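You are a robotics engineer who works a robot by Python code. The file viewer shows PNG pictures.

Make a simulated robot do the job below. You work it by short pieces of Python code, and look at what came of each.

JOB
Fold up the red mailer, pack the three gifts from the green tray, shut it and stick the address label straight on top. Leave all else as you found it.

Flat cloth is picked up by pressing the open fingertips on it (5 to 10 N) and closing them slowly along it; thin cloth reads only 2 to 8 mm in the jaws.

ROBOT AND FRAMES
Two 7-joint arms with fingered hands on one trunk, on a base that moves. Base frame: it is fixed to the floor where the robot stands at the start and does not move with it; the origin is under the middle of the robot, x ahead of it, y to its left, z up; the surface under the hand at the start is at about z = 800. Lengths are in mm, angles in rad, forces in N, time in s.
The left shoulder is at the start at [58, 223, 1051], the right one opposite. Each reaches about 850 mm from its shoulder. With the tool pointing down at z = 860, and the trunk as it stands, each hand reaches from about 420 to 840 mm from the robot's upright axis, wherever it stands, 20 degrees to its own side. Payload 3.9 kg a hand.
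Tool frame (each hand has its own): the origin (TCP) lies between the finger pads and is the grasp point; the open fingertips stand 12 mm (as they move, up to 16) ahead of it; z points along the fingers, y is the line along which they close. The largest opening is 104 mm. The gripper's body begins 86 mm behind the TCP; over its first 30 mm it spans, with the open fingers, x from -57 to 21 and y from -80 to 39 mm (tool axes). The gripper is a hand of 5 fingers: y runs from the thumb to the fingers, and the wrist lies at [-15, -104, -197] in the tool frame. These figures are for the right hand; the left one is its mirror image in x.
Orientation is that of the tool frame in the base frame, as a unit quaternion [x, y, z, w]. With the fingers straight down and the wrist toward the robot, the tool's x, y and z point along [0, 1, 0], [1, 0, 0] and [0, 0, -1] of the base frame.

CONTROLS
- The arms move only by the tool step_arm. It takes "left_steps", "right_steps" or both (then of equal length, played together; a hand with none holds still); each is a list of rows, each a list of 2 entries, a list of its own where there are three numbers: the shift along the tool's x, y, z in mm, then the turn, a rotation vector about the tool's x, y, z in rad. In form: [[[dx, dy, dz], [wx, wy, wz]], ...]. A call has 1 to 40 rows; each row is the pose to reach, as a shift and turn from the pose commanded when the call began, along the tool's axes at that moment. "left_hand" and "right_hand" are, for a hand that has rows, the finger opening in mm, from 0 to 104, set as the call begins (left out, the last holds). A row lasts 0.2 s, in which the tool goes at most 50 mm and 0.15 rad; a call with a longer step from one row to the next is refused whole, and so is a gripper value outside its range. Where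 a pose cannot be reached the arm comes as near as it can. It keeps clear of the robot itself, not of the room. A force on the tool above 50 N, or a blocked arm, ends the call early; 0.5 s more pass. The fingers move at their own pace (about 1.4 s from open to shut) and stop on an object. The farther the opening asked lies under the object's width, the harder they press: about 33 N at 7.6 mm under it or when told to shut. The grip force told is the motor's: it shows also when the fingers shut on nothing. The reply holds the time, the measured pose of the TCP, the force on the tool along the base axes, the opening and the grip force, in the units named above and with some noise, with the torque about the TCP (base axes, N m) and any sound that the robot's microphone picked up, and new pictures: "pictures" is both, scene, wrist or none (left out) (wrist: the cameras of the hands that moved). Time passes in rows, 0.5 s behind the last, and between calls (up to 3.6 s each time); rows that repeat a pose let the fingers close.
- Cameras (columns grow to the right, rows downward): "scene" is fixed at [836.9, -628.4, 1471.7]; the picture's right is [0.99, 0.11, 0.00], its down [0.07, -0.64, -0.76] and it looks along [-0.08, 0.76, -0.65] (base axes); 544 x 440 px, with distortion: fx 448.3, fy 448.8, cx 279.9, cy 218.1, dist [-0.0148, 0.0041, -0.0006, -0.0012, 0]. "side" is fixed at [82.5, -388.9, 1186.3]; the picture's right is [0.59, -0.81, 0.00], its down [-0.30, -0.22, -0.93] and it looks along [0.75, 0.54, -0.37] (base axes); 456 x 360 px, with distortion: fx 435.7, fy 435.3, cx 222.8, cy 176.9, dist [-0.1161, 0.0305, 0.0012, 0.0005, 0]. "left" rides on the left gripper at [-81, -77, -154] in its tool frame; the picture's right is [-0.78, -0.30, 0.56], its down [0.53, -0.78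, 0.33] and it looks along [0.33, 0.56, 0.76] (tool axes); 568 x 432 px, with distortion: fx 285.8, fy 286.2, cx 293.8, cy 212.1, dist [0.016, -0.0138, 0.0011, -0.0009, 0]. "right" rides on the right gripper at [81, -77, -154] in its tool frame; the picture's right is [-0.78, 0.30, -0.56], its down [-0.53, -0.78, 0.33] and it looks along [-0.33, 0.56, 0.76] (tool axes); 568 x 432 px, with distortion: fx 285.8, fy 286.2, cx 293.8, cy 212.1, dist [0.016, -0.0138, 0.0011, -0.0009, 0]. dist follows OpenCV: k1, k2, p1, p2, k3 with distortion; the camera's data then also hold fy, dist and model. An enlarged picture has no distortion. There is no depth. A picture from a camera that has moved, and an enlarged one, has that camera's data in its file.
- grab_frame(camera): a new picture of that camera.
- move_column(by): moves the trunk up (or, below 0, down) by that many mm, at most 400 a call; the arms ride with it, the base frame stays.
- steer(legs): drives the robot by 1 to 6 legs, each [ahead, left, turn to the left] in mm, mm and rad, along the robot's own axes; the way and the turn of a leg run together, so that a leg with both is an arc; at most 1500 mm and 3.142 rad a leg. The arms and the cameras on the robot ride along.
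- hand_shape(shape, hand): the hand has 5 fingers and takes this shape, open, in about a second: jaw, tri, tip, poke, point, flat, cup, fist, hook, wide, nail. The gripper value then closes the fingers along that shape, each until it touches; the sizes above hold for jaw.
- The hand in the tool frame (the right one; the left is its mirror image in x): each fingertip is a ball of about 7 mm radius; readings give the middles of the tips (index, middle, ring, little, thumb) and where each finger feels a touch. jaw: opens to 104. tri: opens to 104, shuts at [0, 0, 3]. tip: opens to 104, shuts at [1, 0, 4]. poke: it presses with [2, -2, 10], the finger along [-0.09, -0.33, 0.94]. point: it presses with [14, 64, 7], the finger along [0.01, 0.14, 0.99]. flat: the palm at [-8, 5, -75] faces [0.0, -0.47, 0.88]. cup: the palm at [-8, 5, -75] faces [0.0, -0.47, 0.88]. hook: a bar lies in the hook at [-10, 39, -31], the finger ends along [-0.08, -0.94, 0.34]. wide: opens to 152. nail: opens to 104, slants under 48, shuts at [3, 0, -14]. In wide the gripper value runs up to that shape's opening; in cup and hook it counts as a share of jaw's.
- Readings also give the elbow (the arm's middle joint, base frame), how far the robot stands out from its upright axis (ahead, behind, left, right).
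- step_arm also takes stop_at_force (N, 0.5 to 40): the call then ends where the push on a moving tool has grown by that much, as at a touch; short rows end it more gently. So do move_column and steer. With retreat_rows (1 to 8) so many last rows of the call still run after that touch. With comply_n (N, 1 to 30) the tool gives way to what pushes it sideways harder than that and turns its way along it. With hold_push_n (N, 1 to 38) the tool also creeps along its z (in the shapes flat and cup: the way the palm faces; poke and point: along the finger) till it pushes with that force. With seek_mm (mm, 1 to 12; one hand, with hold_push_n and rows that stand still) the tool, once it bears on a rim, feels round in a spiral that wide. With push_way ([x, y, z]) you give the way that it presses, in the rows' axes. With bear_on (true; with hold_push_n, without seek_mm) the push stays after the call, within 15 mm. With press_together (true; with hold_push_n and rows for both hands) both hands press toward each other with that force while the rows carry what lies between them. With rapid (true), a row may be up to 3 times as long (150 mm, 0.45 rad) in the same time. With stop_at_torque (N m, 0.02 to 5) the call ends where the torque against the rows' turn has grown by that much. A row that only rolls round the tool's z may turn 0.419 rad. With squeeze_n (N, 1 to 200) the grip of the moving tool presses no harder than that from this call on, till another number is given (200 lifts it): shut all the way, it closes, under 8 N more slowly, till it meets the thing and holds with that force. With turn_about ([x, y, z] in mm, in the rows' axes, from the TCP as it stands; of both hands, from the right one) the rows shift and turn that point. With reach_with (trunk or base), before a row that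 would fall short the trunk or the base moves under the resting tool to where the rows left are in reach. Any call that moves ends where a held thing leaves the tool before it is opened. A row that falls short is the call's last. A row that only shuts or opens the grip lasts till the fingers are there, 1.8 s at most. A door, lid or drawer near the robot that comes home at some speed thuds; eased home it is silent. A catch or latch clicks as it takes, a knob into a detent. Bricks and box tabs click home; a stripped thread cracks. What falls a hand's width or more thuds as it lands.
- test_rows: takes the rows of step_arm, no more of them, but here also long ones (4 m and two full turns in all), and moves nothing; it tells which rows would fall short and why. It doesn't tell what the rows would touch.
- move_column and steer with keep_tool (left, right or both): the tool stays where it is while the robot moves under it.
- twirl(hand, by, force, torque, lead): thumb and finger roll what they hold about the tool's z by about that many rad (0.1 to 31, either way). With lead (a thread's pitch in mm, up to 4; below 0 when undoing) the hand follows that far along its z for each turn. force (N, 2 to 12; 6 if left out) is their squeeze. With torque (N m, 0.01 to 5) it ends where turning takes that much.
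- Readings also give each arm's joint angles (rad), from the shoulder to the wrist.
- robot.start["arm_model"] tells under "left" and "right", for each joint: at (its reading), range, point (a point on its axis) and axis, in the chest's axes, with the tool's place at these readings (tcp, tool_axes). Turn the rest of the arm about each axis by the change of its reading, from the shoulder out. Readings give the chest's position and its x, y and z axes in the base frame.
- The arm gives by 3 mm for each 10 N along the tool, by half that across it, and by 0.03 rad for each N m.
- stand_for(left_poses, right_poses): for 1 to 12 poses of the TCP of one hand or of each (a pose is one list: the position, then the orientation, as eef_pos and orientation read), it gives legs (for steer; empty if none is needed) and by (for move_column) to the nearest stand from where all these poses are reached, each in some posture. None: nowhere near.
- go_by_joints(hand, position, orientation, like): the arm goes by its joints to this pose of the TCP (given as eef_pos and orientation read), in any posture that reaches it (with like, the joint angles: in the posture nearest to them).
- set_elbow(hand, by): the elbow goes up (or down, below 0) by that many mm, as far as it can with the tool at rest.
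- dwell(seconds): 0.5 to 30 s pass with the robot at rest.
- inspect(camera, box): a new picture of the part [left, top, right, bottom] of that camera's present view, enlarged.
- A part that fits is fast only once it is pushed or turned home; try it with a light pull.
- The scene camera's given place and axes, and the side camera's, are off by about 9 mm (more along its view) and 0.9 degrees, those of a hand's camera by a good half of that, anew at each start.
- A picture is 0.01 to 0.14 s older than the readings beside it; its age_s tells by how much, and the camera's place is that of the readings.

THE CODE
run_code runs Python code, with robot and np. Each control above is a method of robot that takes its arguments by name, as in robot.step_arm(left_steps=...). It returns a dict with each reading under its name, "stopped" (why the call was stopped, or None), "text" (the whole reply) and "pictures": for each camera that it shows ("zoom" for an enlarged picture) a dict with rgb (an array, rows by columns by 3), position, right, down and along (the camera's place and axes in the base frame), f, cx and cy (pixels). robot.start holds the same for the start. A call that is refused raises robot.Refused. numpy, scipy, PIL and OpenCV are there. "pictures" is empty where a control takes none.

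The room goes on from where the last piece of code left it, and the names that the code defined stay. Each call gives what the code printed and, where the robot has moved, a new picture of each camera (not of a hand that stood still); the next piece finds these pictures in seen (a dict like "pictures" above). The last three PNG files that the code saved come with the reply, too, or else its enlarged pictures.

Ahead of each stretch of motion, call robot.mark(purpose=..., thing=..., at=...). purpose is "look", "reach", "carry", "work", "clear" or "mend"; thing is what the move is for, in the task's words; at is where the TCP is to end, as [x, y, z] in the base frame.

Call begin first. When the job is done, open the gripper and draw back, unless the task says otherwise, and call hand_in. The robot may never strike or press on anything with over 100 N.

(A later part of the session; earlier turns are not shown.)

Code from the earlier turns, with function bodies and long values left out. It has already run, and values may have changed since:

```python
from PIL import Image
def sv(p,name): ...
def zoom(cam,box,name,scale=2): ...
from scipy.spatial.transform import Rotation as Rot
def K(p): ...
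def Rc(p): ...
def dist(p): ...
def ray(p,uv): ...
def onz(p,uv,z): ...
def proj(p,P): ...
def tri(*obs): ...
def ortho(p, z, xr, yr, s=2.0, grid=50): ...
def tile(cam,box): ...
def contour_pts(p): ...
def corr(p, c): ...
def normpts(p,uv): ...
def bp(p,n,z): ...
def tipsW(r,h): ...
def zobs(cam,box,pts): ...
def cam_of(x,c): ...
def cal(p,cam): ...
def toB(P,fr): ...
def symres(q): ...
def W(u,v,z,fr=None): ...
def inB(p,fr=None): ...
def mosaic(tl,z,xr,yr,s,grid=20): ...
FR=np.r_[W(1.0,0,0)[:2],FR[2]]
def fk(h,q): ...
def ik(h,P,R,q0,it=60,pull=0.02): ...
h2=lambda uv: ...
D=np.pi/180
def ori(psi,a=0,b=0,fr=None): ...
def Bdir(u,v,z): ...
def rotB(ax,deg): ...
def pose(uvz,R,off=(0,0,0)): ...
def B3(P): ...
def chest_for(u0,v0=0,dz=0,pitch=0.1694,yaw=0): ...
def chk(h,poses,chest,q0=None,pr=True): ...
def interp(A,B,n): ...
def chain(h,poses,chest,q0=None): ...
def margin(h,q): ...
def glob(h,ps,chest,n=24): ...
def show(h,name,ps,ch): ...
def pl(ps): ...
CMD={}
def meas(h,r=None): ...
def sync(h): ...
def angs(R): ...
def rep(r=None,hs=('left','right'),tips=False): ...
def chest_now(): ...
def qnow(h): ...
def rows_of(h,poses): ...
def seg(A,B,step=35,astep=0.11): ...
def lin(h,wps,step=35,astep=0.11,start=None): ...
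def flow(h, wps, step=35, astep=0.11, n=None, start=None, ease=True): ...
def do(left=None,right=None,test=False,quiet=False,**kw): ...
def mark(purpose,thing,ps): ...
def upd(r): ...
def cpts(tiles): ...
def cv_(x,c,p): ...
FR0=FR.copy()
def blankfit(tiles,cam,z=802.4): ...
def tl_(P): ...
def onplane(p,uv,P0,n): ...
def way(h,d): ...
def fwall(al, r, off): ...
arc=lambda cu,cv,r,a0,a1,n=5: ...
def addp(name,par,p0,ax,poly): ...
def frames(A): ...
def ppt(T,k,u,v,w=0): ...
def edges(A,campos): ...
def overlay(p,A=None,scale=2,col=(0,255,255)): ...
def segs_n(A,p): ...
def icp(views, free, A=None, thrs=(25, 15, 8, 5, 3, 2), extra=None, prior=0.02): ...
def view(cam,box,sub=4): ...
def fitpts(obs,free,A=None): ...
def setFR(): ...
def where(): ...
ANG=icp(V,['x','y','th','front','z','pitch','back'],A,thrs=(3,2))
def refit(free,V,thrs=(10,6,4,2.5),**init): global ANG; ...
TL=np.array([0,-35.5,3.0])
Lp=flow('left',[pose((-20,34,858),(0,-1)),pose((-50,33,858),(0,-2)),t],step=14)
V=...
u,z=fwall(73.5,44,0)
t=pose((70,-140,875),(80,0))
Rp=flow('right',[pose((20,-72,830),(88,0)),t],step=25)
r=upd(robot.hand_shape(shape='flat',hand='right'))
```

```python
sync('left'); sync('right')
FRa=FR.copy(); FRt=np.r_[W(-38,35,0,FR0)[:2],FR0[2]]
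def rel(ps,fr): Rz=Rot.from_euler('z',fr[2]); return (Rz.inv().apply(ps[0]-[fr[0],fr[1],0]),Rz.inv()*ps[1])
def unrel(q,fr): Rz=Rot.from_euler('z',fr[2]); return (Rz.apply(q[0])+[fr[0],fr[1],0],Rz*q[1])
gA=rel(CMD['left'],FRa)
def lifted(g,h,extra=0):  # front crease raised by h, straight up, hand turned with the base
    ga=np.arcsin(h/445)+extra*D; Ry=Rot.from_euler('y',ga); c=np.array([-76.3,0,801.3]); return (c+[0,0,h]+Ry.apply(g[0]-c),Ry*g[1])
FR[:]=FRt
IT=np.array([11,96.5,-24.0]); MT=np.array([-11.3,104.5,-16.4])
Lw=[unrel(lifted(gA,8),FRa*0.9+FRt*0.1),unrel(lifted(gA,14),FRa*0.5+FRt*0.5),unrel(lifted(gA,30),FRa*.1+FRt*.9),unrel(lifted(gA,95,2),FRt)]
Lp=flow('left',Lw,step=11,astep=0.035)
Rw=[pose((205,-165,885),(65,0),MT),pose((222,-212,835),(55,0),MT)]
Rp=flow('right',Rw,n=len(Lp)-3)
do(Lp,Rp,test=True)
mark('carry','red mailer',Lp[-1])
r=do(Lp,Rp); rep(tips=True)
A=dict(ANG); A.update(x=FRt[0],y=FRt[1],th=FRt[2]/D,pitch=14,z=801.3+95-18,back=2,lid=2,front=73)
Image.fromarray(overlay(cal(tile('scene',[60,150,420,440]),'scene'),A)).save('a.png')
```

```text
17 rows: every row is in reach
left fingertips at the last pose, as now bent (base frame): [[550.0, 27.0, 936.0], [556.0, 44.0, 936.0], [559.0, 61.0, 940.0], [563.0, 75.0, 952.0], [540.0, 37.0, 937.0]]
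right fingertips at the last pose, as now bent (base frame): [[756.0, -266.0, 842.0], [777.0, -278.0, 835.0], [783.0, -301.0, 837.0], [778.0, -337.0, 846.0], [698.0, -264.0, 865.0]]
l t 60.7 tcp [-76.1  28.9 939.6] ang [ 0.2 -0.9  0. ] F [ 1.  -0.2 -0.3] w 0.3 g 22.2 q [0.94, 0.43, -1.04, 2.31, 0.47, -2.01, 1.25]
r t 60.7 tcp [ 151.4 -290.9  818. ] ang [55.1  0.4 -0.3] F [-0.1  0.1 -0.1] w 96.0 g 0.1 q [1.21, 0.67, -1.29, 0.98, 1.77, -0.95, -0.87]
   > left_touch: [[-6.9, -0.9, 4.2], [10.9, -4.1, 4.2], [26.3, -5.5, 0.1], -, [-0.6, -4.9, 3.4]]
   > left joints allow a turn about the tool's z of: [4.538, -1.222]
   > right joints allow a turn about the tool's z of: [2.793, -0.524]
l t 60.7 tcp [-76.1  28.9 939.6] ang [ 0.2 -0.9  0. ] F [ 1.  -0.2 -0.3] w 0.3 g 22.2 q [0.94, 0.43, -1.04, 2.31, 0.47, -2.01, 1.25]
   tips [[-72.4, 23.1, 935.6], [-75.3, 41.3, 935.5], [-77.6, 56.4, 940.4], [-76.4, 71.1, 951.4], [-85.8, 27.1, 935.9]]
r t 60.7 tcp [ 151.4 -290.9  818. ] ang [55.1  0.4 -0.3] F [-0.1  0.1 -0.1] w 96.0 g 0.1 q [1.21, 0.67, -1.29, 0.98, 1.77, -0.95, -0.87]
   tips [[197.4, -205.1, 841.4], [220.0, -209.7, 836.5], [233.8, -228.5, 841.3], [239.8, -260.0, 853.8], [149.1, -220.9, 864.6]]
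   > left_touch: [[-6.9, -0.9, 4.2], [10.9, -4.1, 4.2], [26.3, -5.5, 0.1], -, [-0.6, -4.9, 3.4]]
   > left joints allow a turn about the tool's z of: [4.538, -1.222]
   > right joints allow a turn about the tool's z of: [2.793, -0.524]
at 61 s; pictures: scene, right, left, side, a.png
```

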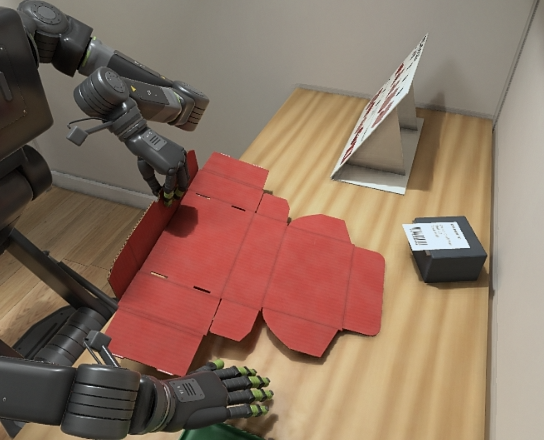

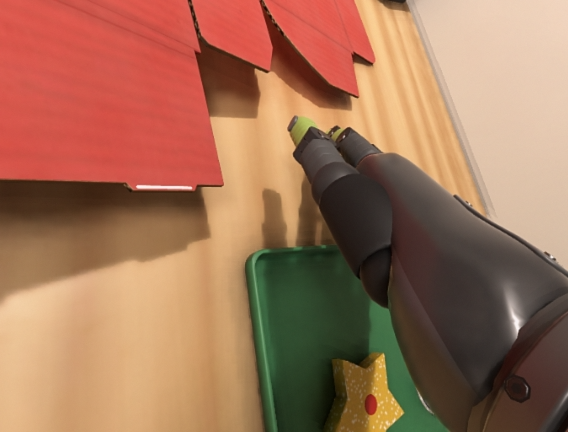

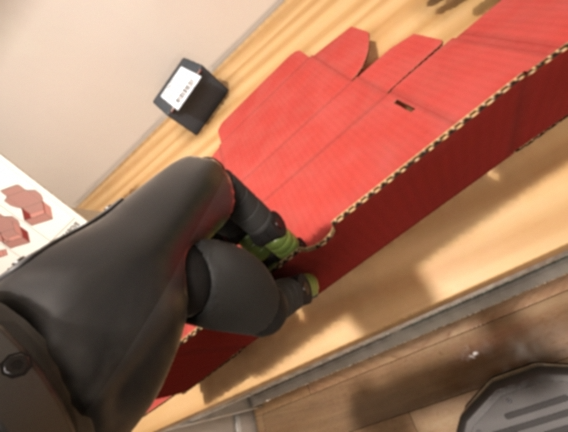

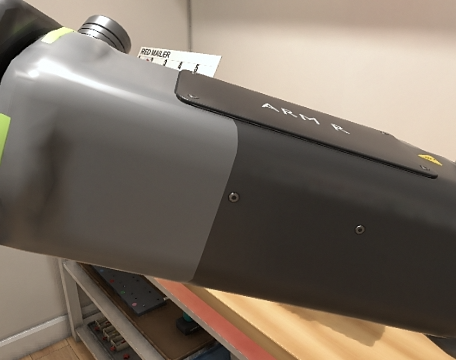

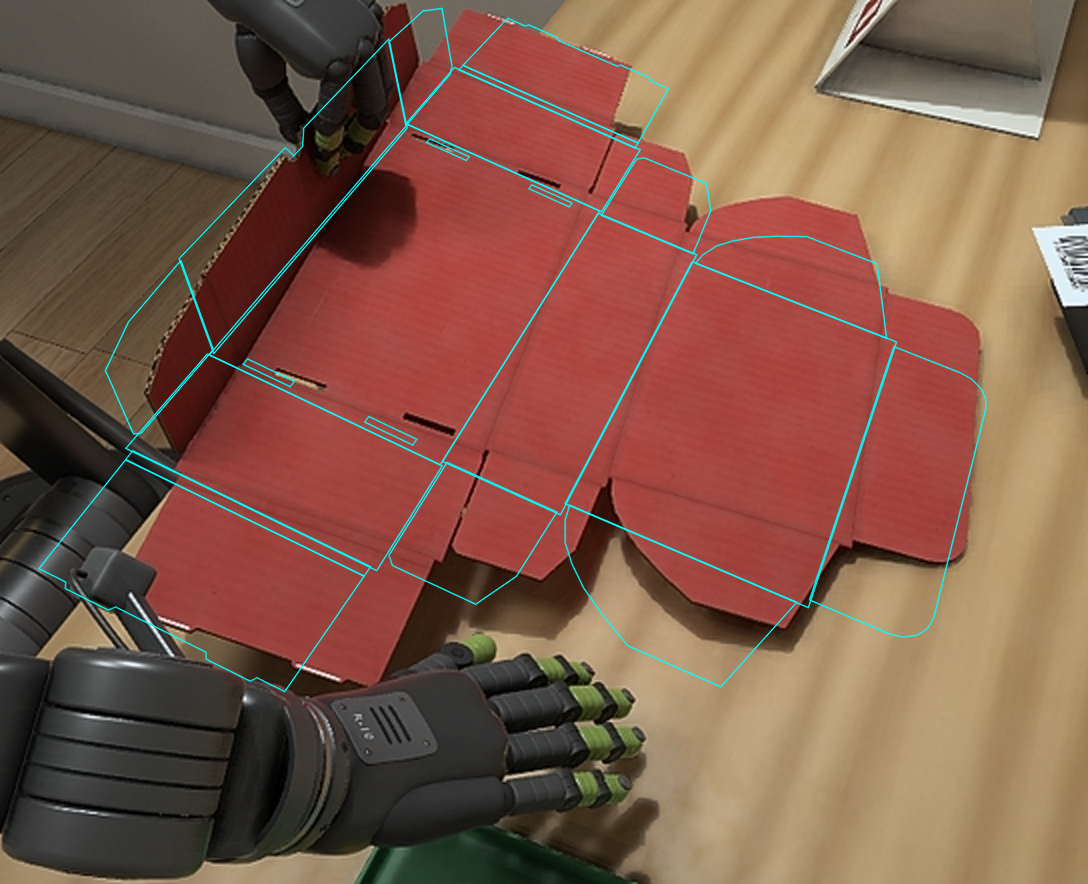

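```python
p1=cal(tile('scene',[60,150,420,440]),'scene'); pr_=cal(seen['right'],'right')
obs=[(p1,h2((465,10)),'innL',(-70.7,275.5,1.3)),(p1,h2((630,68)),'innL',(70.7,275.5,1.3)),(p1,h2((377,684)),'innR',(70.7,-275.5,1.3)),(p1,h2((787,627)),'dustR',(270.7,-176,1.3)),(p1,h2((858,214)),'dustL',(270.7,176,1.3)),(p1,h2((541,578)),'ebR',(133.7,-190,1.3)),(p1,h2((690,598)),'dustR',(217,-176,1.3)),(p1,h2((888,289)),'lid',(301,110,1.3)),
(pr_,(224,185),'innR',(70.7,-275.5,1.3)),(pr_,(359,95),'dustR',(270.7,-176,1.3)),(pr_,(270,71),'ebR',(133.7,-190,1.3)),(p1,h2((146,396)),'efR',(-133.7,-190,1.3)),(p1,h2((405,5)),'efL',(-133.7,190,1.3)),(p1,h2((405,414)),'base',(24.7,-112,1.3))]
A=fitpts(obs,['x','y','th','z','pitch','roll','back','front','lid'],A)
V=[view('scene',[150,140,310,270]),view('scene',[240,190,400,370]),view('scene',[95,240,280,390]),view('right',[0,0,400,220]),view('left',[200,10,568,300])]
ANG=icp(V,['x','y','th','z','pitch','roll','back','front','lid','tuck','outL','outR','dustR','dustL'],A,thrs=(5,3,2),prior=.3); where()
T=frames(ANG)
for k,q in [('base',(-76,0)),('base',(76,0)),('ebR',(133.7,-190)),('dustR',(182,-155)),('dustR',(217,-176)),('dustR',(270,-176)),('lid',(225,-110)),('tuck',(369,-90)),('tuck',(369,90)),('innR',(70.7,-275))]: print(k,q,np.round(B3(ppt(T,k,*q,-1.3)),1))
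Image.fromarray(overlay(p1)).save('a.png')
```

```text
pts fit: {'x': 620.2, 'y': -3.2, 'th': -6.8, 'z': 870.8, 'pitch': 14.4, 'roll': 1.3, 'back': 5.7, 'front': 68.6, 'lid': -1.3} [0.2 0.7 1.9 1.3 1.  0.9 1.6 1.5 1.6 0.6 1.5 1.  0.5 0.2]
fit: {'x': 621.1, 'y': -4.3, 'th': -6.9, 'z': 873.3, 'pitch': 14.0, 'roll': 1.4, 'back': 2.3, 'front': 71.9, 'lid': 2.2, 'tuck': 0.8, 'outL': -0.3, 'outR': -1.1, 'dustR': -0.8, 'dustL': -0.5} pts [278, 339, 315, 292, 132] rms 0.71
blank in start frame [-37.5  45.9] turn 8.1
base (-76, 0) [-7.280e+01  5.000e-01  8.904e+02]
base (76, 0) [ 73.2  21.3 853.6]
ebR (133.7, -190) [ 154.8 -159.   837.4]
dustR (182, -155) [ 197.1 -117.7  829. ]
dustR (217, -176) [ 234.  -133.7  822.5]
dustR (270, -176) [ 285.8 -126.4  813.8]
lid (225, -110) [233.1 -67.3 823.7]
tuck (369, -90) [371.3 -27.7 801.4]
tuck (369, 90) [347.  150.6 805.7]
innR (70.7, -275) [ 104.4 -251.8  845.5]
at 61 s; pictures: a.png
```

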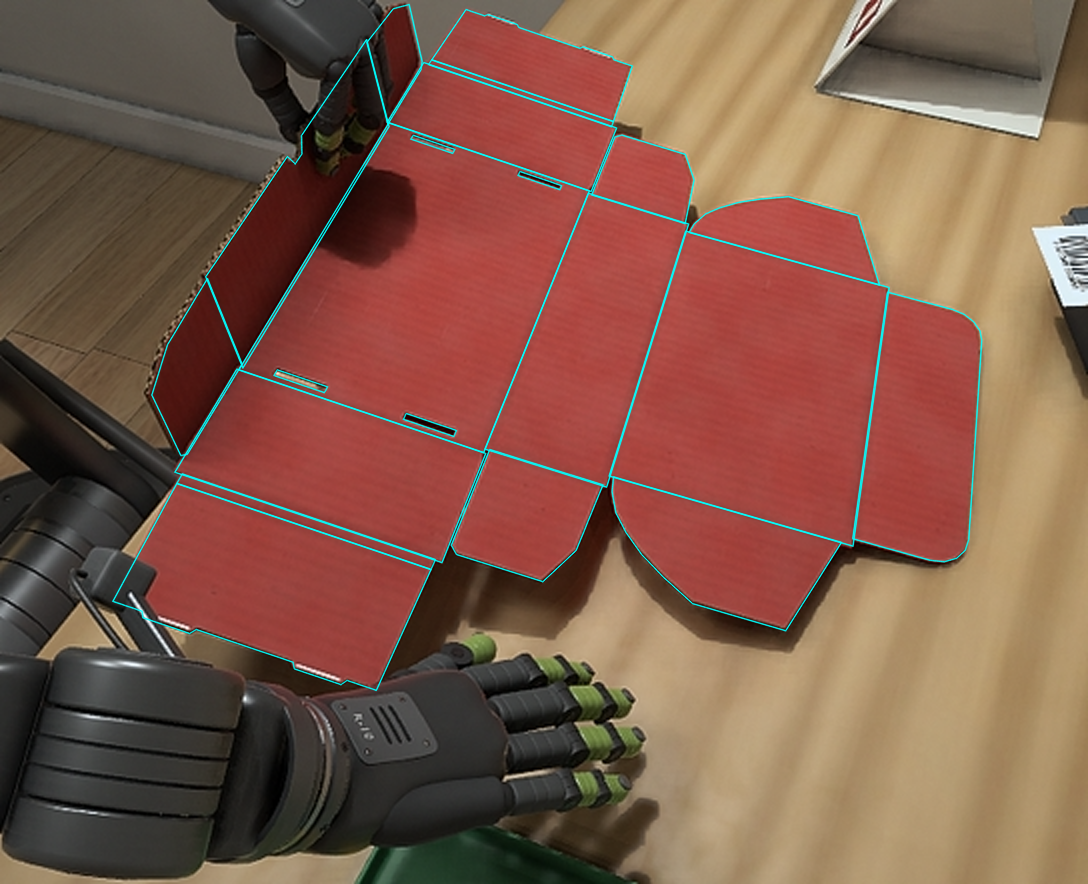

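```python
sync('left'); sync('right')
PL,RL_=CMD['left']
Rz=Rot.from_euler('z',-8.1*D); c=W(-80,27,936)
tA=(c+Rz.apply(PL-c)+Bdir(0,0,14),Rz*RL_*Rot.from_euler('x',-6*D))
Lp=flow('left',[tA],n=8)
RB=ori(62,-18); fd=np.array([np.cos(62*D),np.sin(62*D),0]); mt=np.array([243,-153,810.0])
Rp=flow('right',[pose(mt-fd*52+[0,0,3],RB,MT)],n=8)
Rp+=flow('right',[pose(mt,RB,MT)],step=12,start=Rp[-1])
do(Lp,Rp,test=True)
print('index',B3(Rp[-1][0]+RB.apply(IT)),'wrist',B3(Rp[-1][0]+RB.apply([-15,-104,-197])),'thumb',B3(Rp[-1][0]+RB.apply([50,52,-47])),'cam',B3(Rp[-1][0]+RB.apply([81,-77,-154])),'little',B3(Rp[-1][0]+RB.apply([-58,67,-27.5])))
Rp0=Rp
```

```text
15 rows: every row is in reach
left fingertips at the last pose, as now bent (base frame): [[552.0, 27.0, 951.0], [557.0, 44.0, 950.0], [560.0, 59.0, 955.0], [567.0, 73.0, 966.0], [542.0, 36.0, 950.0]]
right fingertips at the last pose, as now bent (base frame): [[791.0, -219.0, 815.0], [814.0, -226.0, 814.0], [824.0, -248.0, 816.0], [824.0, -281.0, 821.0], [738.0, -232.0, 825.0]]
index [ 218.63574911 -151.32227681  814.75589357] wrist [ 126.97242014 -379.09734168  917.33076352] thumb [ 160.99509258 -176.65646077  822.87893719] cam [  60.50300066 -299.6229091   884.77879216] little [ 265.87979893 -209.4429003   808.96859004]
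at 61 s; pictures: scene, side
```

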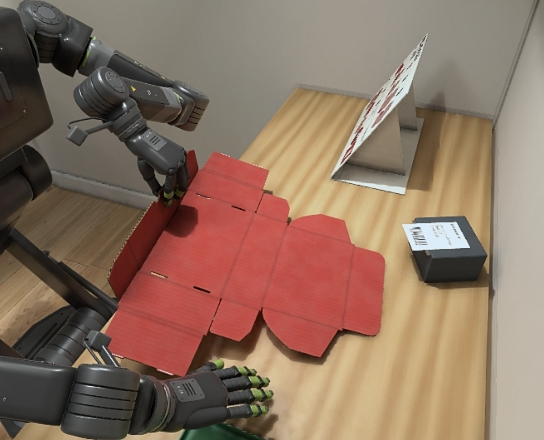

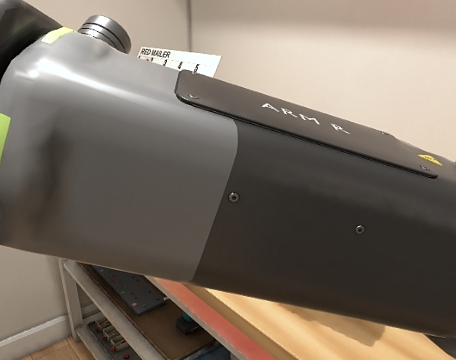

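```python
Rp=flow('right',[pose(mt-fd*40+[0,0,4],RB,MT)],n=8)
Rp+=flow('right',[pose(mt,RB,MT)],step=12,start=Rp[-1])
mark('reach','red mailer, under the lid',Rp[-1])
r=do(Lp,Rp); rep(tips=True)
V=[view('scene',[150,140,310,280]),view('scene',[240,200,400,400]),view('scene',[85,240,280,400]),view('left',[200,10,568,300])]
A=dict(ANG); A.update(x=FRt[0]-2,y=FRt[1],th=FRt[2]/D,pitch=15.5,z=885)
A=icp(V,['x','y','th','z','pitch','roll'],A,thrs=(20,12,8,5),prior=.1)
ANG=icp(V,['x','y','th','z','pitch','roll','back','front','lid','dustR'],A,thrs=(5,3,2),prior=.3); where()
Image.fromarray(overlay(cal(tile('scene',[60,130,420,440]),'scene'))).save('a.png')
```

```text
l t 64.0 tcp [-77.9  31.1 952.2] ang [-8.3 -6.6 -0.1] F [-0.4  0.8  0.7] w 0.3 g 22.4 q [1.05, 0.55, -1.14, 2.4, 0.52, -1.85, 1.26]
r t 64.0 tcp [ 190.5 -231.9  762.7] ang [ 62.  -18.1   0.1] F [-0.3 -0.6  0.7] w 96.0 g 0.0 q [1.12, 0.32, -0.98, 0.31, 2.08, -1.04, -1.62]
   > left_touch: [[-6.4, -1.2, 3.5], [10.6, -3.1, 4.3], [25.5, -7.6, -0.6], -, [0.2, -4.5, 3.3]]
   > right_touch: [-, [-7.4, 100.7, -33.9], -, -, -]
   > left joints allow a turn about the tool's z of: [4.363, -1.396]
   > right joints allow a turn about the tool's z of: [0.524, 0.0]
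l t 64.0 tcp [-77.9  31.1 952.2] ang [-8.3 -6.6 -0.1] F [-0.4  0.8  0.7] w 0.3 g 22.4 q [1.05, 0.55, -1.14, 2.4, 0.52, -1.85, 1.26]
   tips [[-75.6, 23.7, 949.0], [-74.9, 43.2, 948.2], [-74.8, 59.1, 951.7], [-73.1, 73.0, 963.9], [-87.4, 30.7, 947.6]]
r t 64.0 tcp [ 190.5 -231.9  762.7] ang [ 62.  -18.1   0.1] F [-0.3 -0.6  0.7] w 96.0 g 0.0 q [1.12, 0.32, -0.98, 0.31, 2.08, -1.04, -1.62]
   tips [[220.2, -152.3, 815.7], [244.7, -153.4, 813.6], [259.1, -171.1, 815.8], [267.6, -204.2, 820.4], [171.7, -178.6, 825.0]]
   > left_touch: [[-6.4, -1.2, 3.5], [10.6, -3.1, 4.3], [25.5, -7.6, -0.6], -, [0.2, -4.5, 3.3]]
   > right_touch: [-, [-7.4, 100.7, -33.9], -, -, -]
   > left joints allow a turn about the tool's z of: [4.363, -1.396]
   > right joints allow a turn about the tool's z of: [0.524, 0.0]
fit: {'x': 617.9, 'y': -10.6, 'th': -12.4, 'z': 884.9, 'pitch': 15.9, 'roll': 0.5} pts [282, 283, 328, 263] rms 0.78
fit: {'x': 618.2, 'y': -11.3, 'th': -12.3, 'z': 885.9, 'pitch': 16.1, 'roll': 0.6, 'back': 2.1, 'front': 70.2, 'lid': 2.4, 'dustR': 0.4} pts [280, 283, 310, 244] rms 0.55
blank in start frame [-38.5  38.4] turn 2.6
at 64 s; pictures: scene, right, left, side, a.png
```

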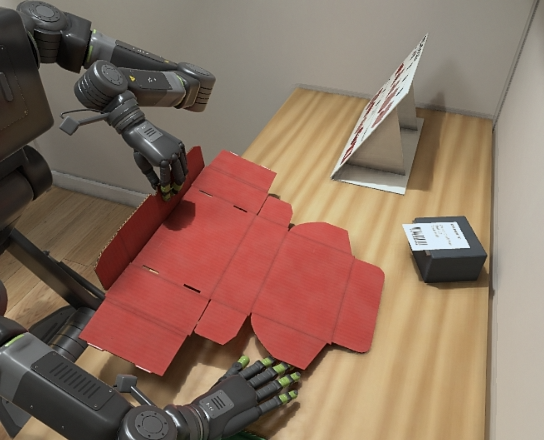

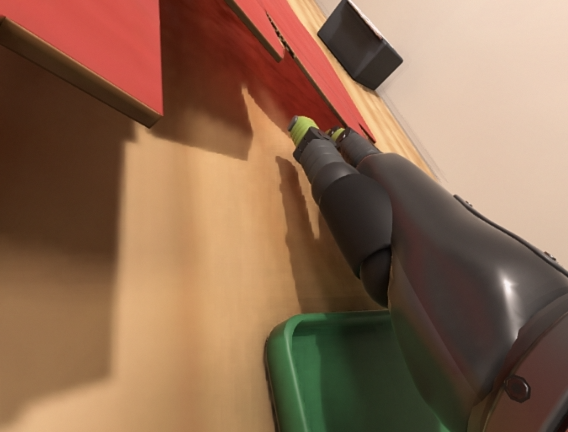

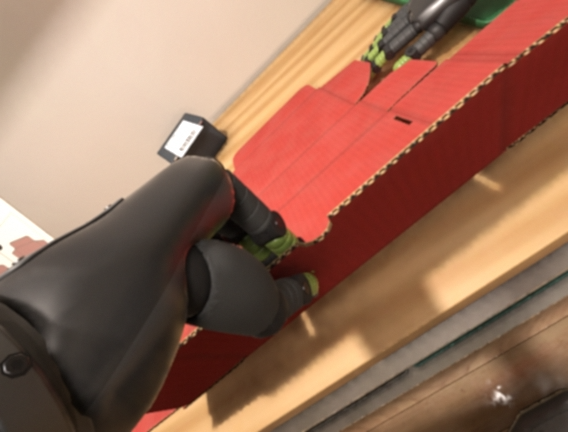

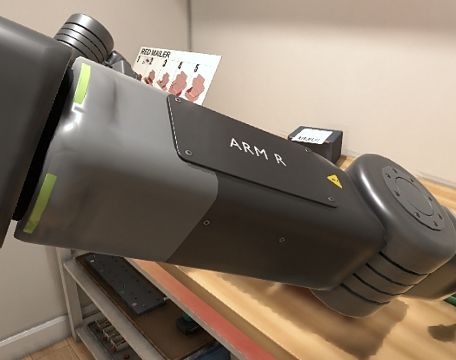

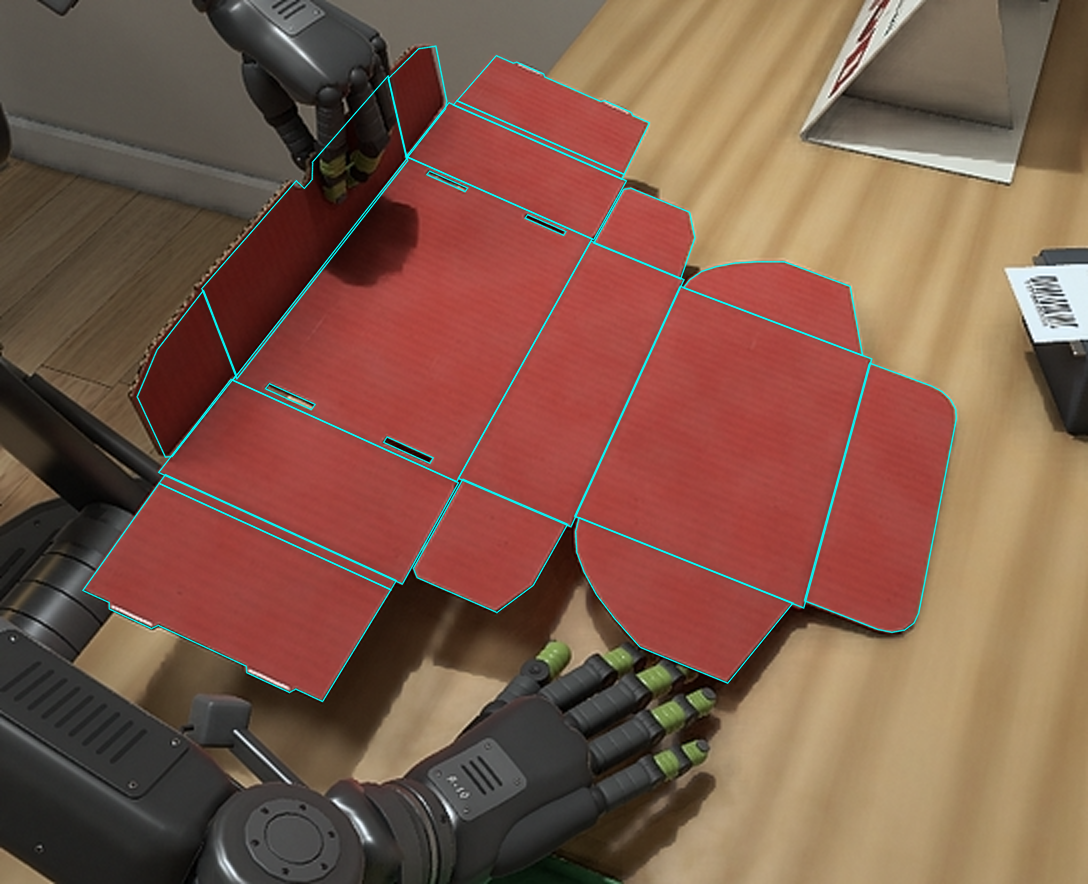

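```python
sync('left')
T=frames(ANG); c0=ppt(T,'base',-76.3,28,0); print(B3(c0))
c1=W(B3(c0)[0]-10,B3(c0)[1],801.6)
Ry=rotB((0,1,0),-13); PL,RL_=CMD['left']
tA=(c1+Ry.apply(PL-c0),Ry*RL_); print(B3(tA[0]),angs(tA[1]))
Lp=flow('left',[tA],step=14)
mark('carry','red mailer',tA)
r=do(Lp); rep(tips=True)
V=[view('scene',[140,170,310,300]),view('scene',[230,220,400,400]),view('scene',[85,260,280,420]),view('left',[200,10,568,300])]
A=dict(ANG); A.update(x=A['x']-7,y=A['y']+2,pitch=-2,z=804,back=0,lid=0,roll=-1)
A=icp(V,['x','y','th','z','pitch','roll'],A,thrs=(15,10,6,4),prior=.1)
ANG=icp(V,['x','y','th','z','pitch','roll','back','front','lid','dustR'],A,thrs=(4,3,2),prior=.3); where()
Image.fromarray(overlay(cal(tile('scene',[60,150,420,440]),'scene'))).save('a.png')
```

```text
[-74.9128173   28.07739639 907.29212797]
[-97.96142322  31.08900542 844.67662549] [ -8.8 -19.4   1.9]
l t 66.5 tcp [-96.5  29.3 847.9] ang [ -8.7 -19.3   1.8] F [-0.7  0.1  0.4] w 0.3 g 22.3 q [0.8, 0.63, -1.51, 2.37, -0.18, -1.62, 1.39]
   > left_touch: [[-6.4, -0.1, 3.8], [10.6, -3.7, 3.6], [25.9, -7.6, -1.1], -, [-0.1, -4.4, 2.6]]
   > right_touch: [[12.2, 94.1, -37.1], -, -, -, -]
   > left joints allow a turn about the tool's z of: [1.745, -1.222]
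l t 66.5 tcp [-96.5  29.3 847.9] ang [ -8.7 -19.3   1.8] F [-0.7  0.1  0.4] w 0.3 g 22.3 q [0.8, 0.63, -1.51, 2.37, -0.18, -1.62, 1.39]
   tips [[-92.1, 23.1, 844.5], [-92.7, 41.4, 844.7], [-94.1, 56.2, 849.5], [-94.5, 71.3, 860.3], [-104.1, 29.7, 842.3]]
r t 66.5 tcp [ 190.1 -231.9  762.3] ang [ 62.1 -17.9  -0. ] F [ 0.4  0.2 -0.3] w 0.0 g 0.0 q [1.12, 0.32, -1.01, 0.3, 2.11, -1.04, -1.62]
   tips [[218.0, -152.4, 814.9], [242.0, -153.4, 810.5], [258.7, -170.9, 815.1], [267.2, -203.9, 819.8], [171.3, -178.3, 824.4]]
   > left_touch: [[-6.4, -0.1, 3.8], [10.6, -3.7, 3.6], [25.9, -7.6, -1.1], -, [-0.1, -4.4, 2.6]]
   > right_touch: [[12.2, 94.1, -37.1], -, -, -, -]
   > left joints allow a turn about the tool's z of: [1.745, -1.222]
fit: {'x': 613.9, 'y': -11.5, 'th': -11.6, 'z': 811.7, 'pitch': -2.8, 'roll': -1.4} pts [344, 293, 347, 181] rms 1.54
fit: {'x': 612.4, 'y': -10.2, 'th': -11.9, 'z': 808.0, 'pitch': -1.7, 'roll': -1.0, 'back': 1.8, 'front': 72.9, 'lid': 2.4, 'dustR': 4.1} pts [313, 312, 324, 224] rms 0.68
blank in start frame [-44.3  38. ] turn 3.1
at 67 s; pictures: scene, right, left, side, a.png
```

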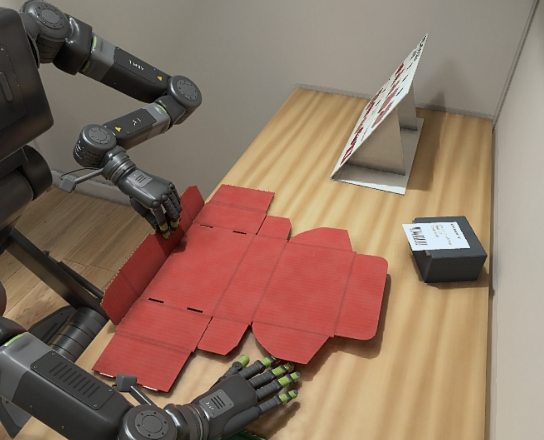

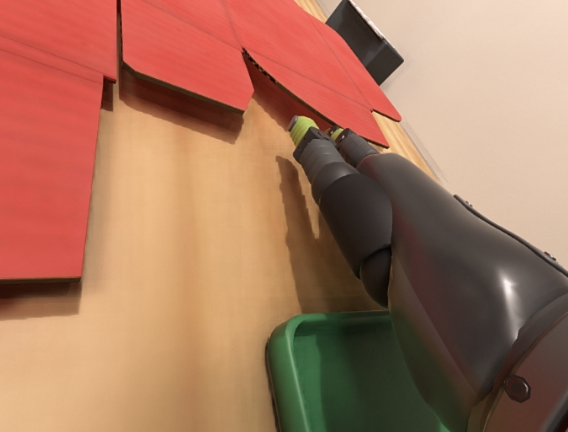

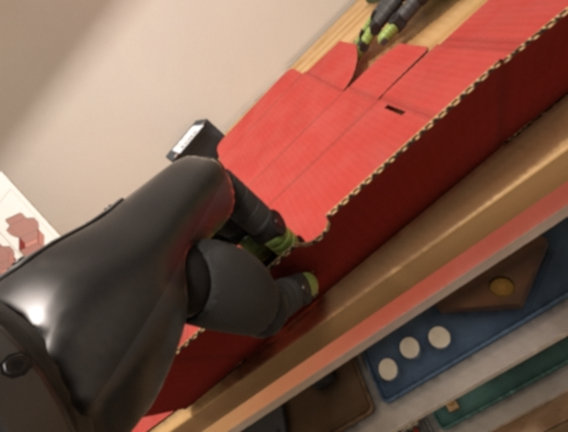

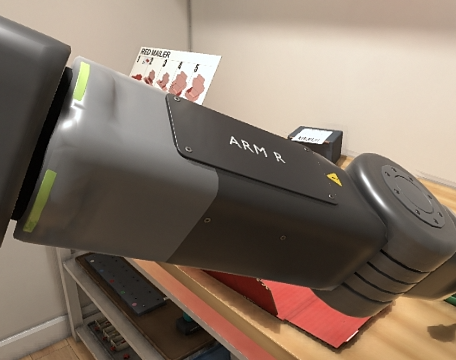

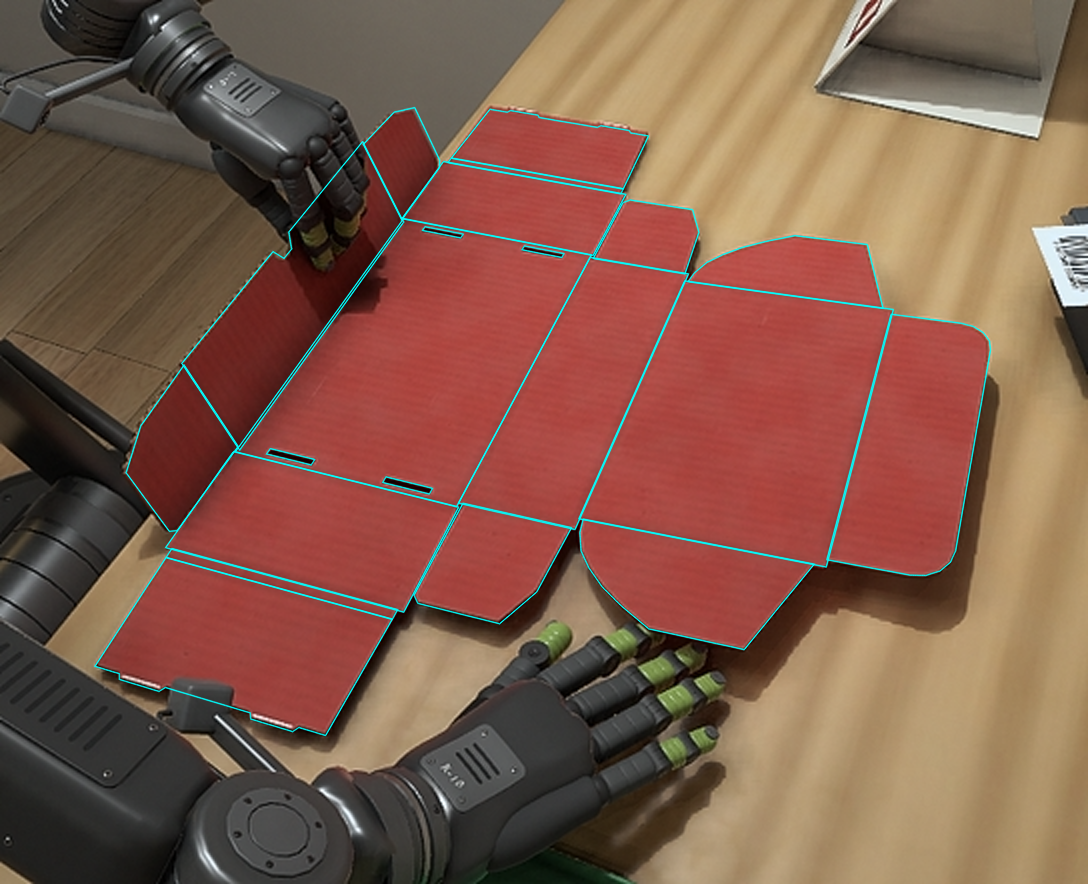

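```python
setFR(); sync('left')
FT=np.array([2.5,37.5,4.5])  # between the left index and middle tips at opening 60
t=pose((-35,30,814),(0,-8),FT)
P0=CMD['left']
Lp=[P0]*2+flow('left',[t],n=7)
mark('work','red mailer, hold the base down',t)
r=do(Lp,left_hand=60); rep(hs=['left'],tips=True)
P,R=CMD['left']
r=do([(P+[0,0,-2],R),(P+[0,0,-4],R),(P+[0,0,-5.5],R)]+[(P+[0,0,-6.5],R)]*3,hold_push_n=20,push_way=way('left',(0,0,-1)),bear_on=True); rep(tips=True)
V=[view('scene',[140,170,310,300]),view('scene',[230,220,400,400]),view('scene',[85,260,280,420]),view('left',[200,10,568,300])]
A=dict(ANG); A.update(pitch=0,z=801.2,back=6,lid=2,roll=0)
ANG=icp(V,['x','y','th','back','front','lid','dustR'],A,thrs=(8,5,3,2),prior=.1); where(); setFR(); rep(tips=True)
Image.fromarray(overlay(cal(tile('scene',[60,150,420,440]),'scene'))).save('a.png')
```

```text
l t 70.3 tcp [-73.4  27.  811.7] ang [-0.1 -8.1  0. ] F [ 0.1  0.9 -0.6] w 59.7 g 0.1 q [0.78, 0.52, -1.4, 2.2, 0.03, -1.71, 1.46]
   > left joints allow a turn about the tool's z of: [4.887, -0.873]
l t 70.3 tcp [-73.4  27.  811.7] ang [-0.1 -8.1  0. ] F [ 0.1  0.9 -0.6] w 59.7 g 0.1 q [0.78, 0.52, -1.4, 2.2, 0.03, -1.71, 1.46]
   tips [[-36.2, 21.0, 812.8], [-36.6, 37.6, 812.7], [-34.8, 53.9, 817.2], [-35.3, 70.1, 829.0], [-112.3, 26.8, 803.5]]
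   > left joints allow a turn about the tool's z of: [4.887, -0.873]
l t 71.8 tcp [-71.9  26.9 807.2] ang [ -0.1 -10.3  -0.1] F [-3.7  1.5 20.5] w 59.4 g 0.1 q [0.76, 0.52, -1.41, 2.18, -0.03, -1.69, 1.47]
   > left_mean force: [-3.1, 3.05, 20.89]
   > left_still pressing with: 20
   > left_touch: [[-11.0, 40.5, 12.0], [9.9, 34.6, 11.1], -, -, -]
   > right_mean force: [-0.16, 0.06, 0.03]
   > left joints allow a turn about the tool's z of: [4.887, -0.873]
l t 71.8 tcp [-71.9  26.9 807.2] ang [ -0.1 -10.3  -0.1] F [-3.7  1.5 20.5] w 59.4 g 0.1 q [0.76, 0.52, -1.41, 2.18, -0.03, -1.69, 1.47]
   tips [[-34.9, 20.9, 809.7], [-36.2, 38.2, 810.6], [-33.6, 53.8, 814.1], [-34.5, 70.0, 825.8], [-110.5, 26.7, 797.6]]
r t 71.8 tcp [ 183.2 -245.5  764.1] ang [ 59.  -18.1   0.1] F [0.2 0.2 1.1] w 0.0 g 0.0 q [1.12, 0.32, -1.0, 0.3, 2.11, -1.04, -1.63]
   tips [[217.2, -168.3, 817.6], [240.5, -170.7, 811.2], [255.0, -188.6, 817.2], [261.7, -222.0, 821.8], [167.4, -191.3, 826.4]]
   > left_mean force: [-3.1, 3.05, 20.89]
   > left_still pressing with: 20
   > left_touch: [[-11.0, 40.5, 12.0], [9.9, 34.6, 11.1], -, -, -]
   > right_mean force: [-0.16, 0.06, 0.03]
   > left joints allow a turn about the tool's z of: [4.887, -0.873]
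fit: {'x': 617.8, 'y': -5.7, 'th': -9.8, 'back': 0.0, 'front': 71.3, 'lid': 0.3, 'dustR': 2.4} pts [272, 251, 274, 162] rms 0.73
blank in start frame [-40.3  43.8] turn 5.1
l t 71.8 tcp [-75.4  24.  807.2] ang [ -2.1 -10.3  -0.1] F [-3.6  1.6 20.5] w 59.4 g 0.1 q [0.76, 0.52, -1.41, 2.18, -0.03, -1.69, 1.47]
   tips [[-38.6, 16.7, 809.7], [-39.3, 34.0, 810.6], [-36.2, 49.5, 814.1], [-36.5, 65.7, 825.8], [-114.0, 25.2, 797.6]]
r t 71.8 tcp [ 169.9 -257.3  764.1] ang [ 56.9 -18.1   0.1] F [0.2 0.2 1.1] w 0.0 g 0.0 q [1.12, 0.32, -1.0, 0.3, 2.11, -1.04, -1.63]
   tips [[206.6, -181.3, 817.6], [229.8, -184.5, 811.2], [243.6, -202.9, 817.2], [249.2, -236.5, 821.8], [156.0, -202.5, 826.4]]
   > left_mean force: [-3.1, 3.05, 20.89]
   > left_still pressing with: 20
   > left_touch: [[-11.0, 40.5, 12.0], [9.9, 34.6, 11.1], -, -, -]
   > right_mean force: [-0.16, 0.06, 0.03]
   > left joints allow a turn about the tool's z of: [4.887, -0.873]
at 72 s; pictures: scene, left, side, a.png
```

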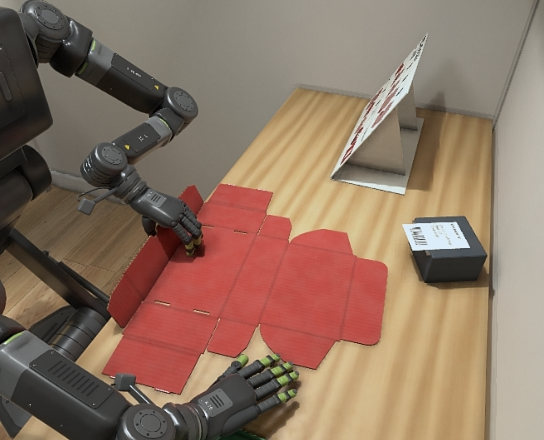

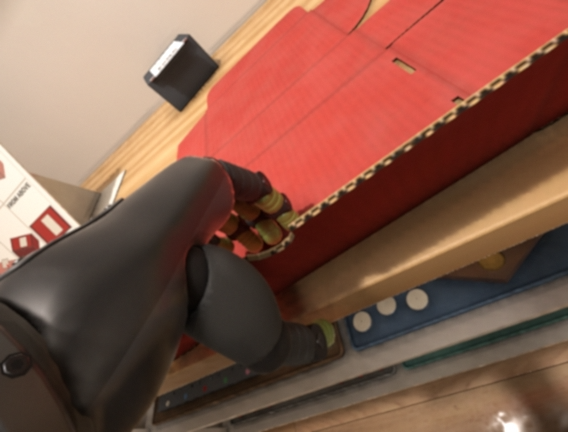

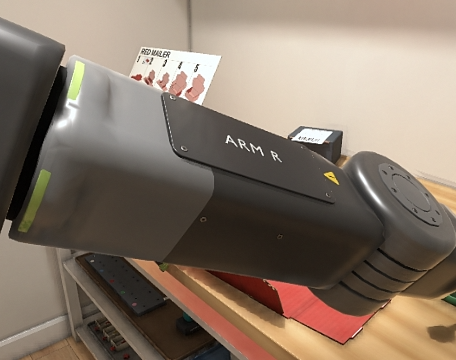

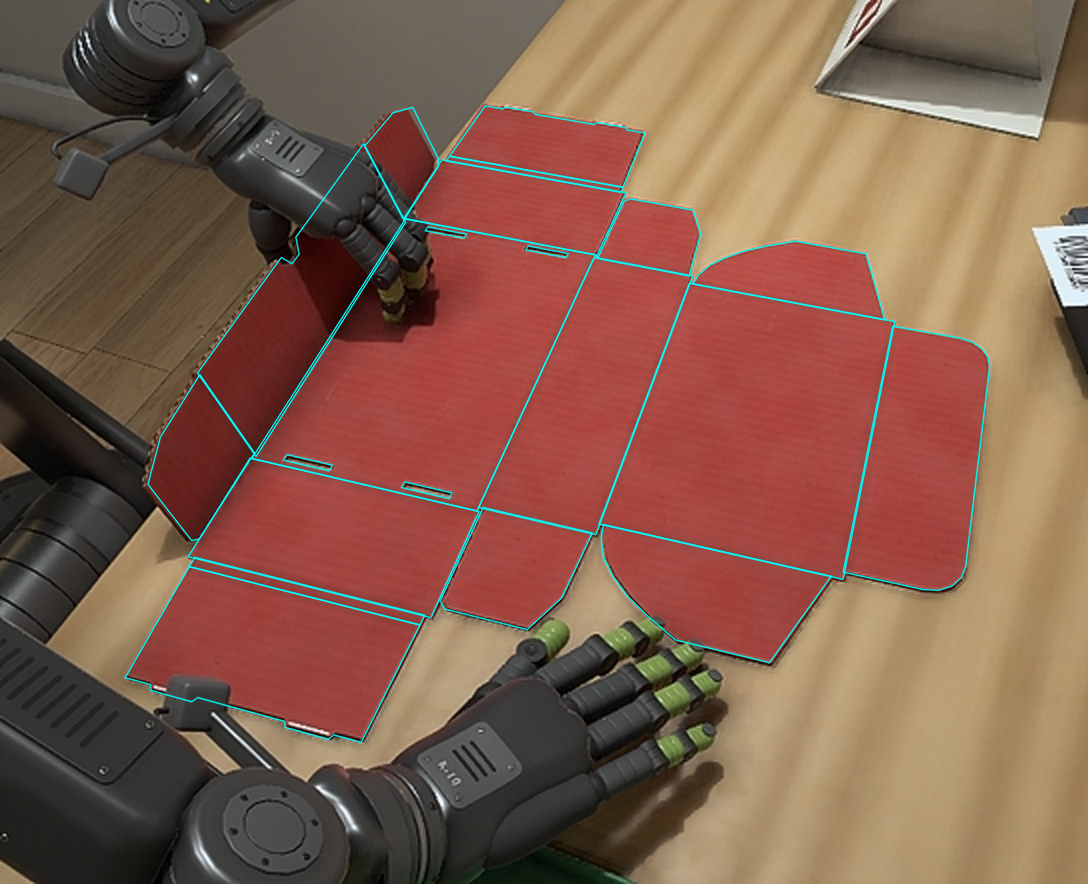

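```python
def unload(h,F,d=(0,0,1)):
    # after a bearing push the commanded pose lies deeper than the measured one
    P,R=meas(h); CMD[h]=(P-Bdir(*d)*F,R)
sync('right'); P,R=meas('left'); CMD['left']=(P-[0,0,6],R*Rot.from_euler('x',2*D))
u,z=fwall(72,44,0); t=pose((u+2,20,z),(-7,-16))
Lp=flow('left',[pose((-76,23,826),(-3,-10)),t],n=7)
tB=pose((150,-110,845),(82,-3),MT)
Rp=flow('right',[pose((225,-178,835),(60,-14),MT),tB],n=7)
do(Lp,Rp,test=True)
mark('mend','red mailer, take the front wall again',t)
r=do(Lp,Rp); rep(tips=True)
```

```text
7 rows: every row is in reach
left fingertips at the last pose, as now bent (base frame): [[567.0, 13.0, 845.0], [571.0, 29.0, 845.0], [576.0, 44.0, 849.0], [580.0, 60.0, 861.0], [498.0, 40.0, 825.0]]
right fingertips at the last pose, as now bent (base frame): [[724.0, -141.0, 852.0], [747.0, -141.0, 842.0], [766.0, -153.0, 851.0], [780.0, -181.0, 862.0], [683.0, -171.0, 871.0]]
l t 73.7 tcp [-88.9  18.3 838.4] ang [ -7.4 -15.9   0.6] F [-0.4  0.3  0.8] w 59.6 g 0.0 q [0.78, 0.54, -1.46, 2.3, -0.13, -1.72, 1.42]
r t 73.7 tcp [ 124.1 -210.2  820.9] ang [81.9 -2.8 -0. ] F [ 0.8 -0.4  0.2] w 0.0 g 0.1 q [1.24, 0.39, -1.2, 0.7, 1.87, -1.26, -1.4]
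   > left joints allow a turn about the tool's z of: [5.585, -1.047]
   > right joints allow a turn about the tool's z of: [3.316, -0.175]
l t 73.7 tcp [-88.9  18.3 838.4] ang [ -7.4 -15.9   0.6] F [-0.4  0.3  0.8] w 59.6 g 0.0 q [0.78, 0.54, -1.46, 2.3, -0.13, -1.72, 1.42]
   tips [[-52.4, 6.8, 844.6], [-51.6, 25.0, 844.9], [-48.4, 40.1, 849.3], [-48.5, 56.3, 861.0], [-126.1, 22.8, 825.0]]
r t 73.7 tcp [ 124.1 -210.2  820.9] ang [81.9 -2.8 -0. ] F [ 0.8 -0.4  0.2] w 0.0 g 0.1 q [1.24, 0.39, -1.2, 0.7, 1.87, -1.26, -1.4]
   tips [[126.8, -114.8, 850.3], [148.9, -109.9, 841.5], [169.5, -118.9, 849.5], [189.0, -145.0, 860.6], [90.4, -151.4, 870.7]]
   > left joints allow a turn about the tool's z of: [5.585, -1.047]
   > right joints allow a turn about the tool's z of: [3.316, -0.175]
at 74 s; pictures: scene, right, left, side
```

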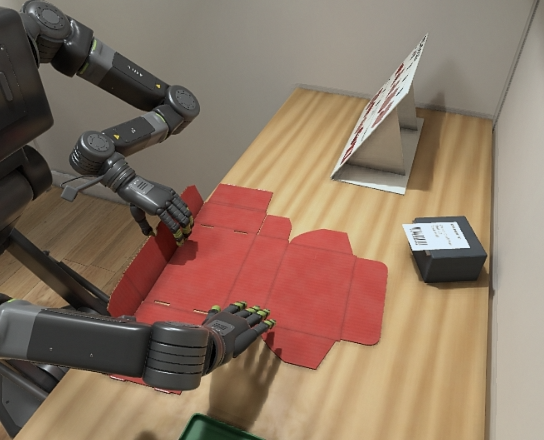

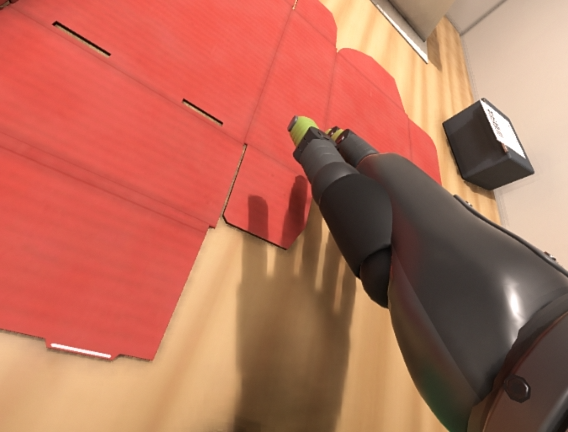

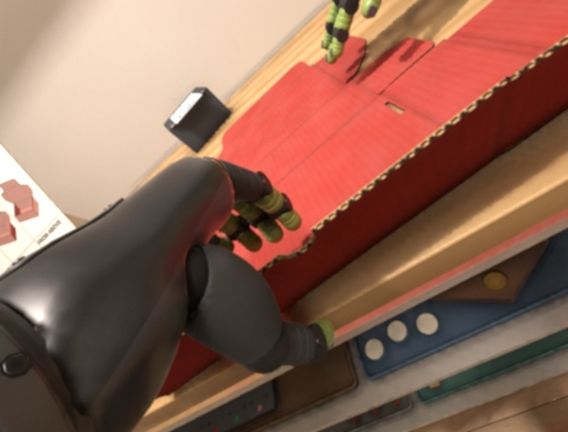

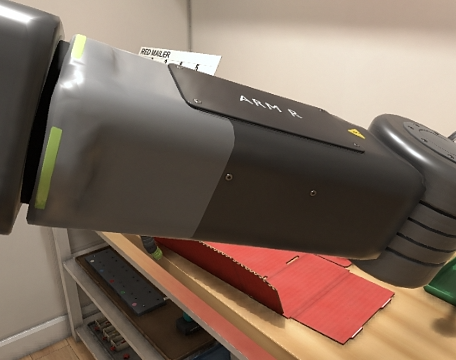

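```python
sync('left'); sync('right')
u,z=fwall(72,42,0); t=pose((u+3,18,z),(-7,-16))
mark('reach','red mailer, front wall',t)
r=do([t]*7,left_hand=0,squeeze_n=22)
Rz=Rot.from_euler('z',-7*D); c=W(-76,18,801); tA=(c+Rz.apply(t[0]-c)+Bdir(3,0,0),Rz*t[1])
Lp=flow('left',[interp(t,(tA[0]+[0,0,8],tA[1]),2)[0],tA],n=7)
fr=np.r_[(c+Rz.apply(W(0,0,0)-c)+Bdir(3,0,0))[:2],FR[2]-7*D]; FR[:]=fr
tB=pose((128,-72,822),(90,0),MT)
Rp=flow('right',[tB],n=7)
do(Lp,Rp,test=True)
mark('carry','red mailer',tA)
r=do(Lp,Rp)
V=[view('scene',[140,170,310,300]),view('scene',[250,220,420,400]),view('right',[0,0,400,400]),view('left',[200,10,568,300])]
refit(['x','y','th','front'],V,x=fr[0],y=fr[1],th=fr[2]/D,back=0,lid=0,dustR=0,dustL=0,tuck=0,outL=0,outR=0,thrs=(20,12,8,5,3,2)); rep(tips=True)
Image.fromarray(overlay(cal(tile('scene',[60,150,420,440]),'scene'))).save('a.png')
```

```text
l t 75.7 tcp [-85.8  21.1 840.6] ang [ -6.8 -16.1  -0.3] F [-0.6 -0.8  0.4] w 11.5 g 0.1 q [0.78, 0.55, -1.45, 2.31, -0.13, -1.72, 1.43]
   > left_mean force: [-0.07, 0.03, -0.13]
   > right_mean force: [-0.13, 0.11, 0.03]
   > left joints allow a turn about the tool's z of: [5.585, -1.047]
7 rows: every row is in reach
left fingertips at the last pose, as now bent (base frame): [[546.0, 20.0, 840.0], [551.0, 36.0, 839.0], [557.0, 51.0, 843.0], [562.0, 66.0, 855.0], [527.0, 34.0, 834.0]]
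right fingertips at the last pose, as now bent (base frame): [[695.0, -123.0, 832.0], [719.0, -123.0, 822.0], [738.0, -134.0, 831.0], [753.0, -161.0, 843.0], [655.0, -152.0, 853.0]]
l t 78.3 tcp [-85.9  20.8 841.7] ang [ -6.6 -16.1  -0.4] F [-0.5  0.5 -0.6] w 0.1 g 22.0 q [0.81, 0.62, -1.46, 2.33, -0.08, -1.57, 1.38]
r t 78.3 tcp [ 117.8 -176.4  807.2] ang [90.  -0.5  0.1] F [-0.3 -0.3 -0.3] w 0.0 g 0.0 q [1.2, 0.48, -1.28, 0.93, 1.85, -1.18, -1.29]
   > left_touch: [[-4.8, 1.3, 3.5], [9.9, -3.6, 2.8], [24.7, -8.0, 0.2], -, [0.8, -4.8, 1.5]]
   > left joints allow a turn about the tool's z of: [1.571, -1.047]
   > right joints allow a turn about the tool's z of: [3.491, -0.524]
fit: {'x': 621.7, 'y': -3.9, 'th': -14.5, 'front': 81.3} pts [101, 61, 72, 87] rms 1.13
blank in start frame [-37.   46.5] turn 0.4
l t 78.3 tcp [-87.3  12.5 841.7] ang [ -8.9 -16.1  -0.4] F [-0.4  0.5 -0.6] w 0.1 g 22.0 q [0.81, 0.62, -1.46, 2.33, -0.08, -1.57, 1.38]
   tips [[-81.7, 7.7, 839.7], [-84.9, 23.5, 838.6], [-85.4, 39.5, 841.1], [-82.6, 54.9, 853.0], [-94.0, 12.3, 837.7]]
r t 78.3 tcp [ 108.3 -192.8  807.2] ang [87.8 -0.5  0.1] F [-0.3 -0.3 -0.3] w 0.0 g 0.0 q [1.2, 0.48, -1.28, 0.93, 1.85, -1.18, -1.29]
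   tips [[101.4, -96.4, 832.8], [122.9, -89.7, 823.6], [144.3, -96.2, 831.7], [166.4, -119.7, 843.7], [69.0, -135.8, 854.9]]
   > left_touch: [[-4.8, 1.3, 3.5], [9.9, -3.6, 2.8], [24.7, -8.0, 0.2], -, [0.8, -4.8, 1.5]]
   > left joints allow a turn about the tool's z of: [1.571, -1.047]
   > right joints allow a turn about the tool's z of: [3.491, -0.524]
at 78 s; pictures: scene, right, left, side, a.png
```

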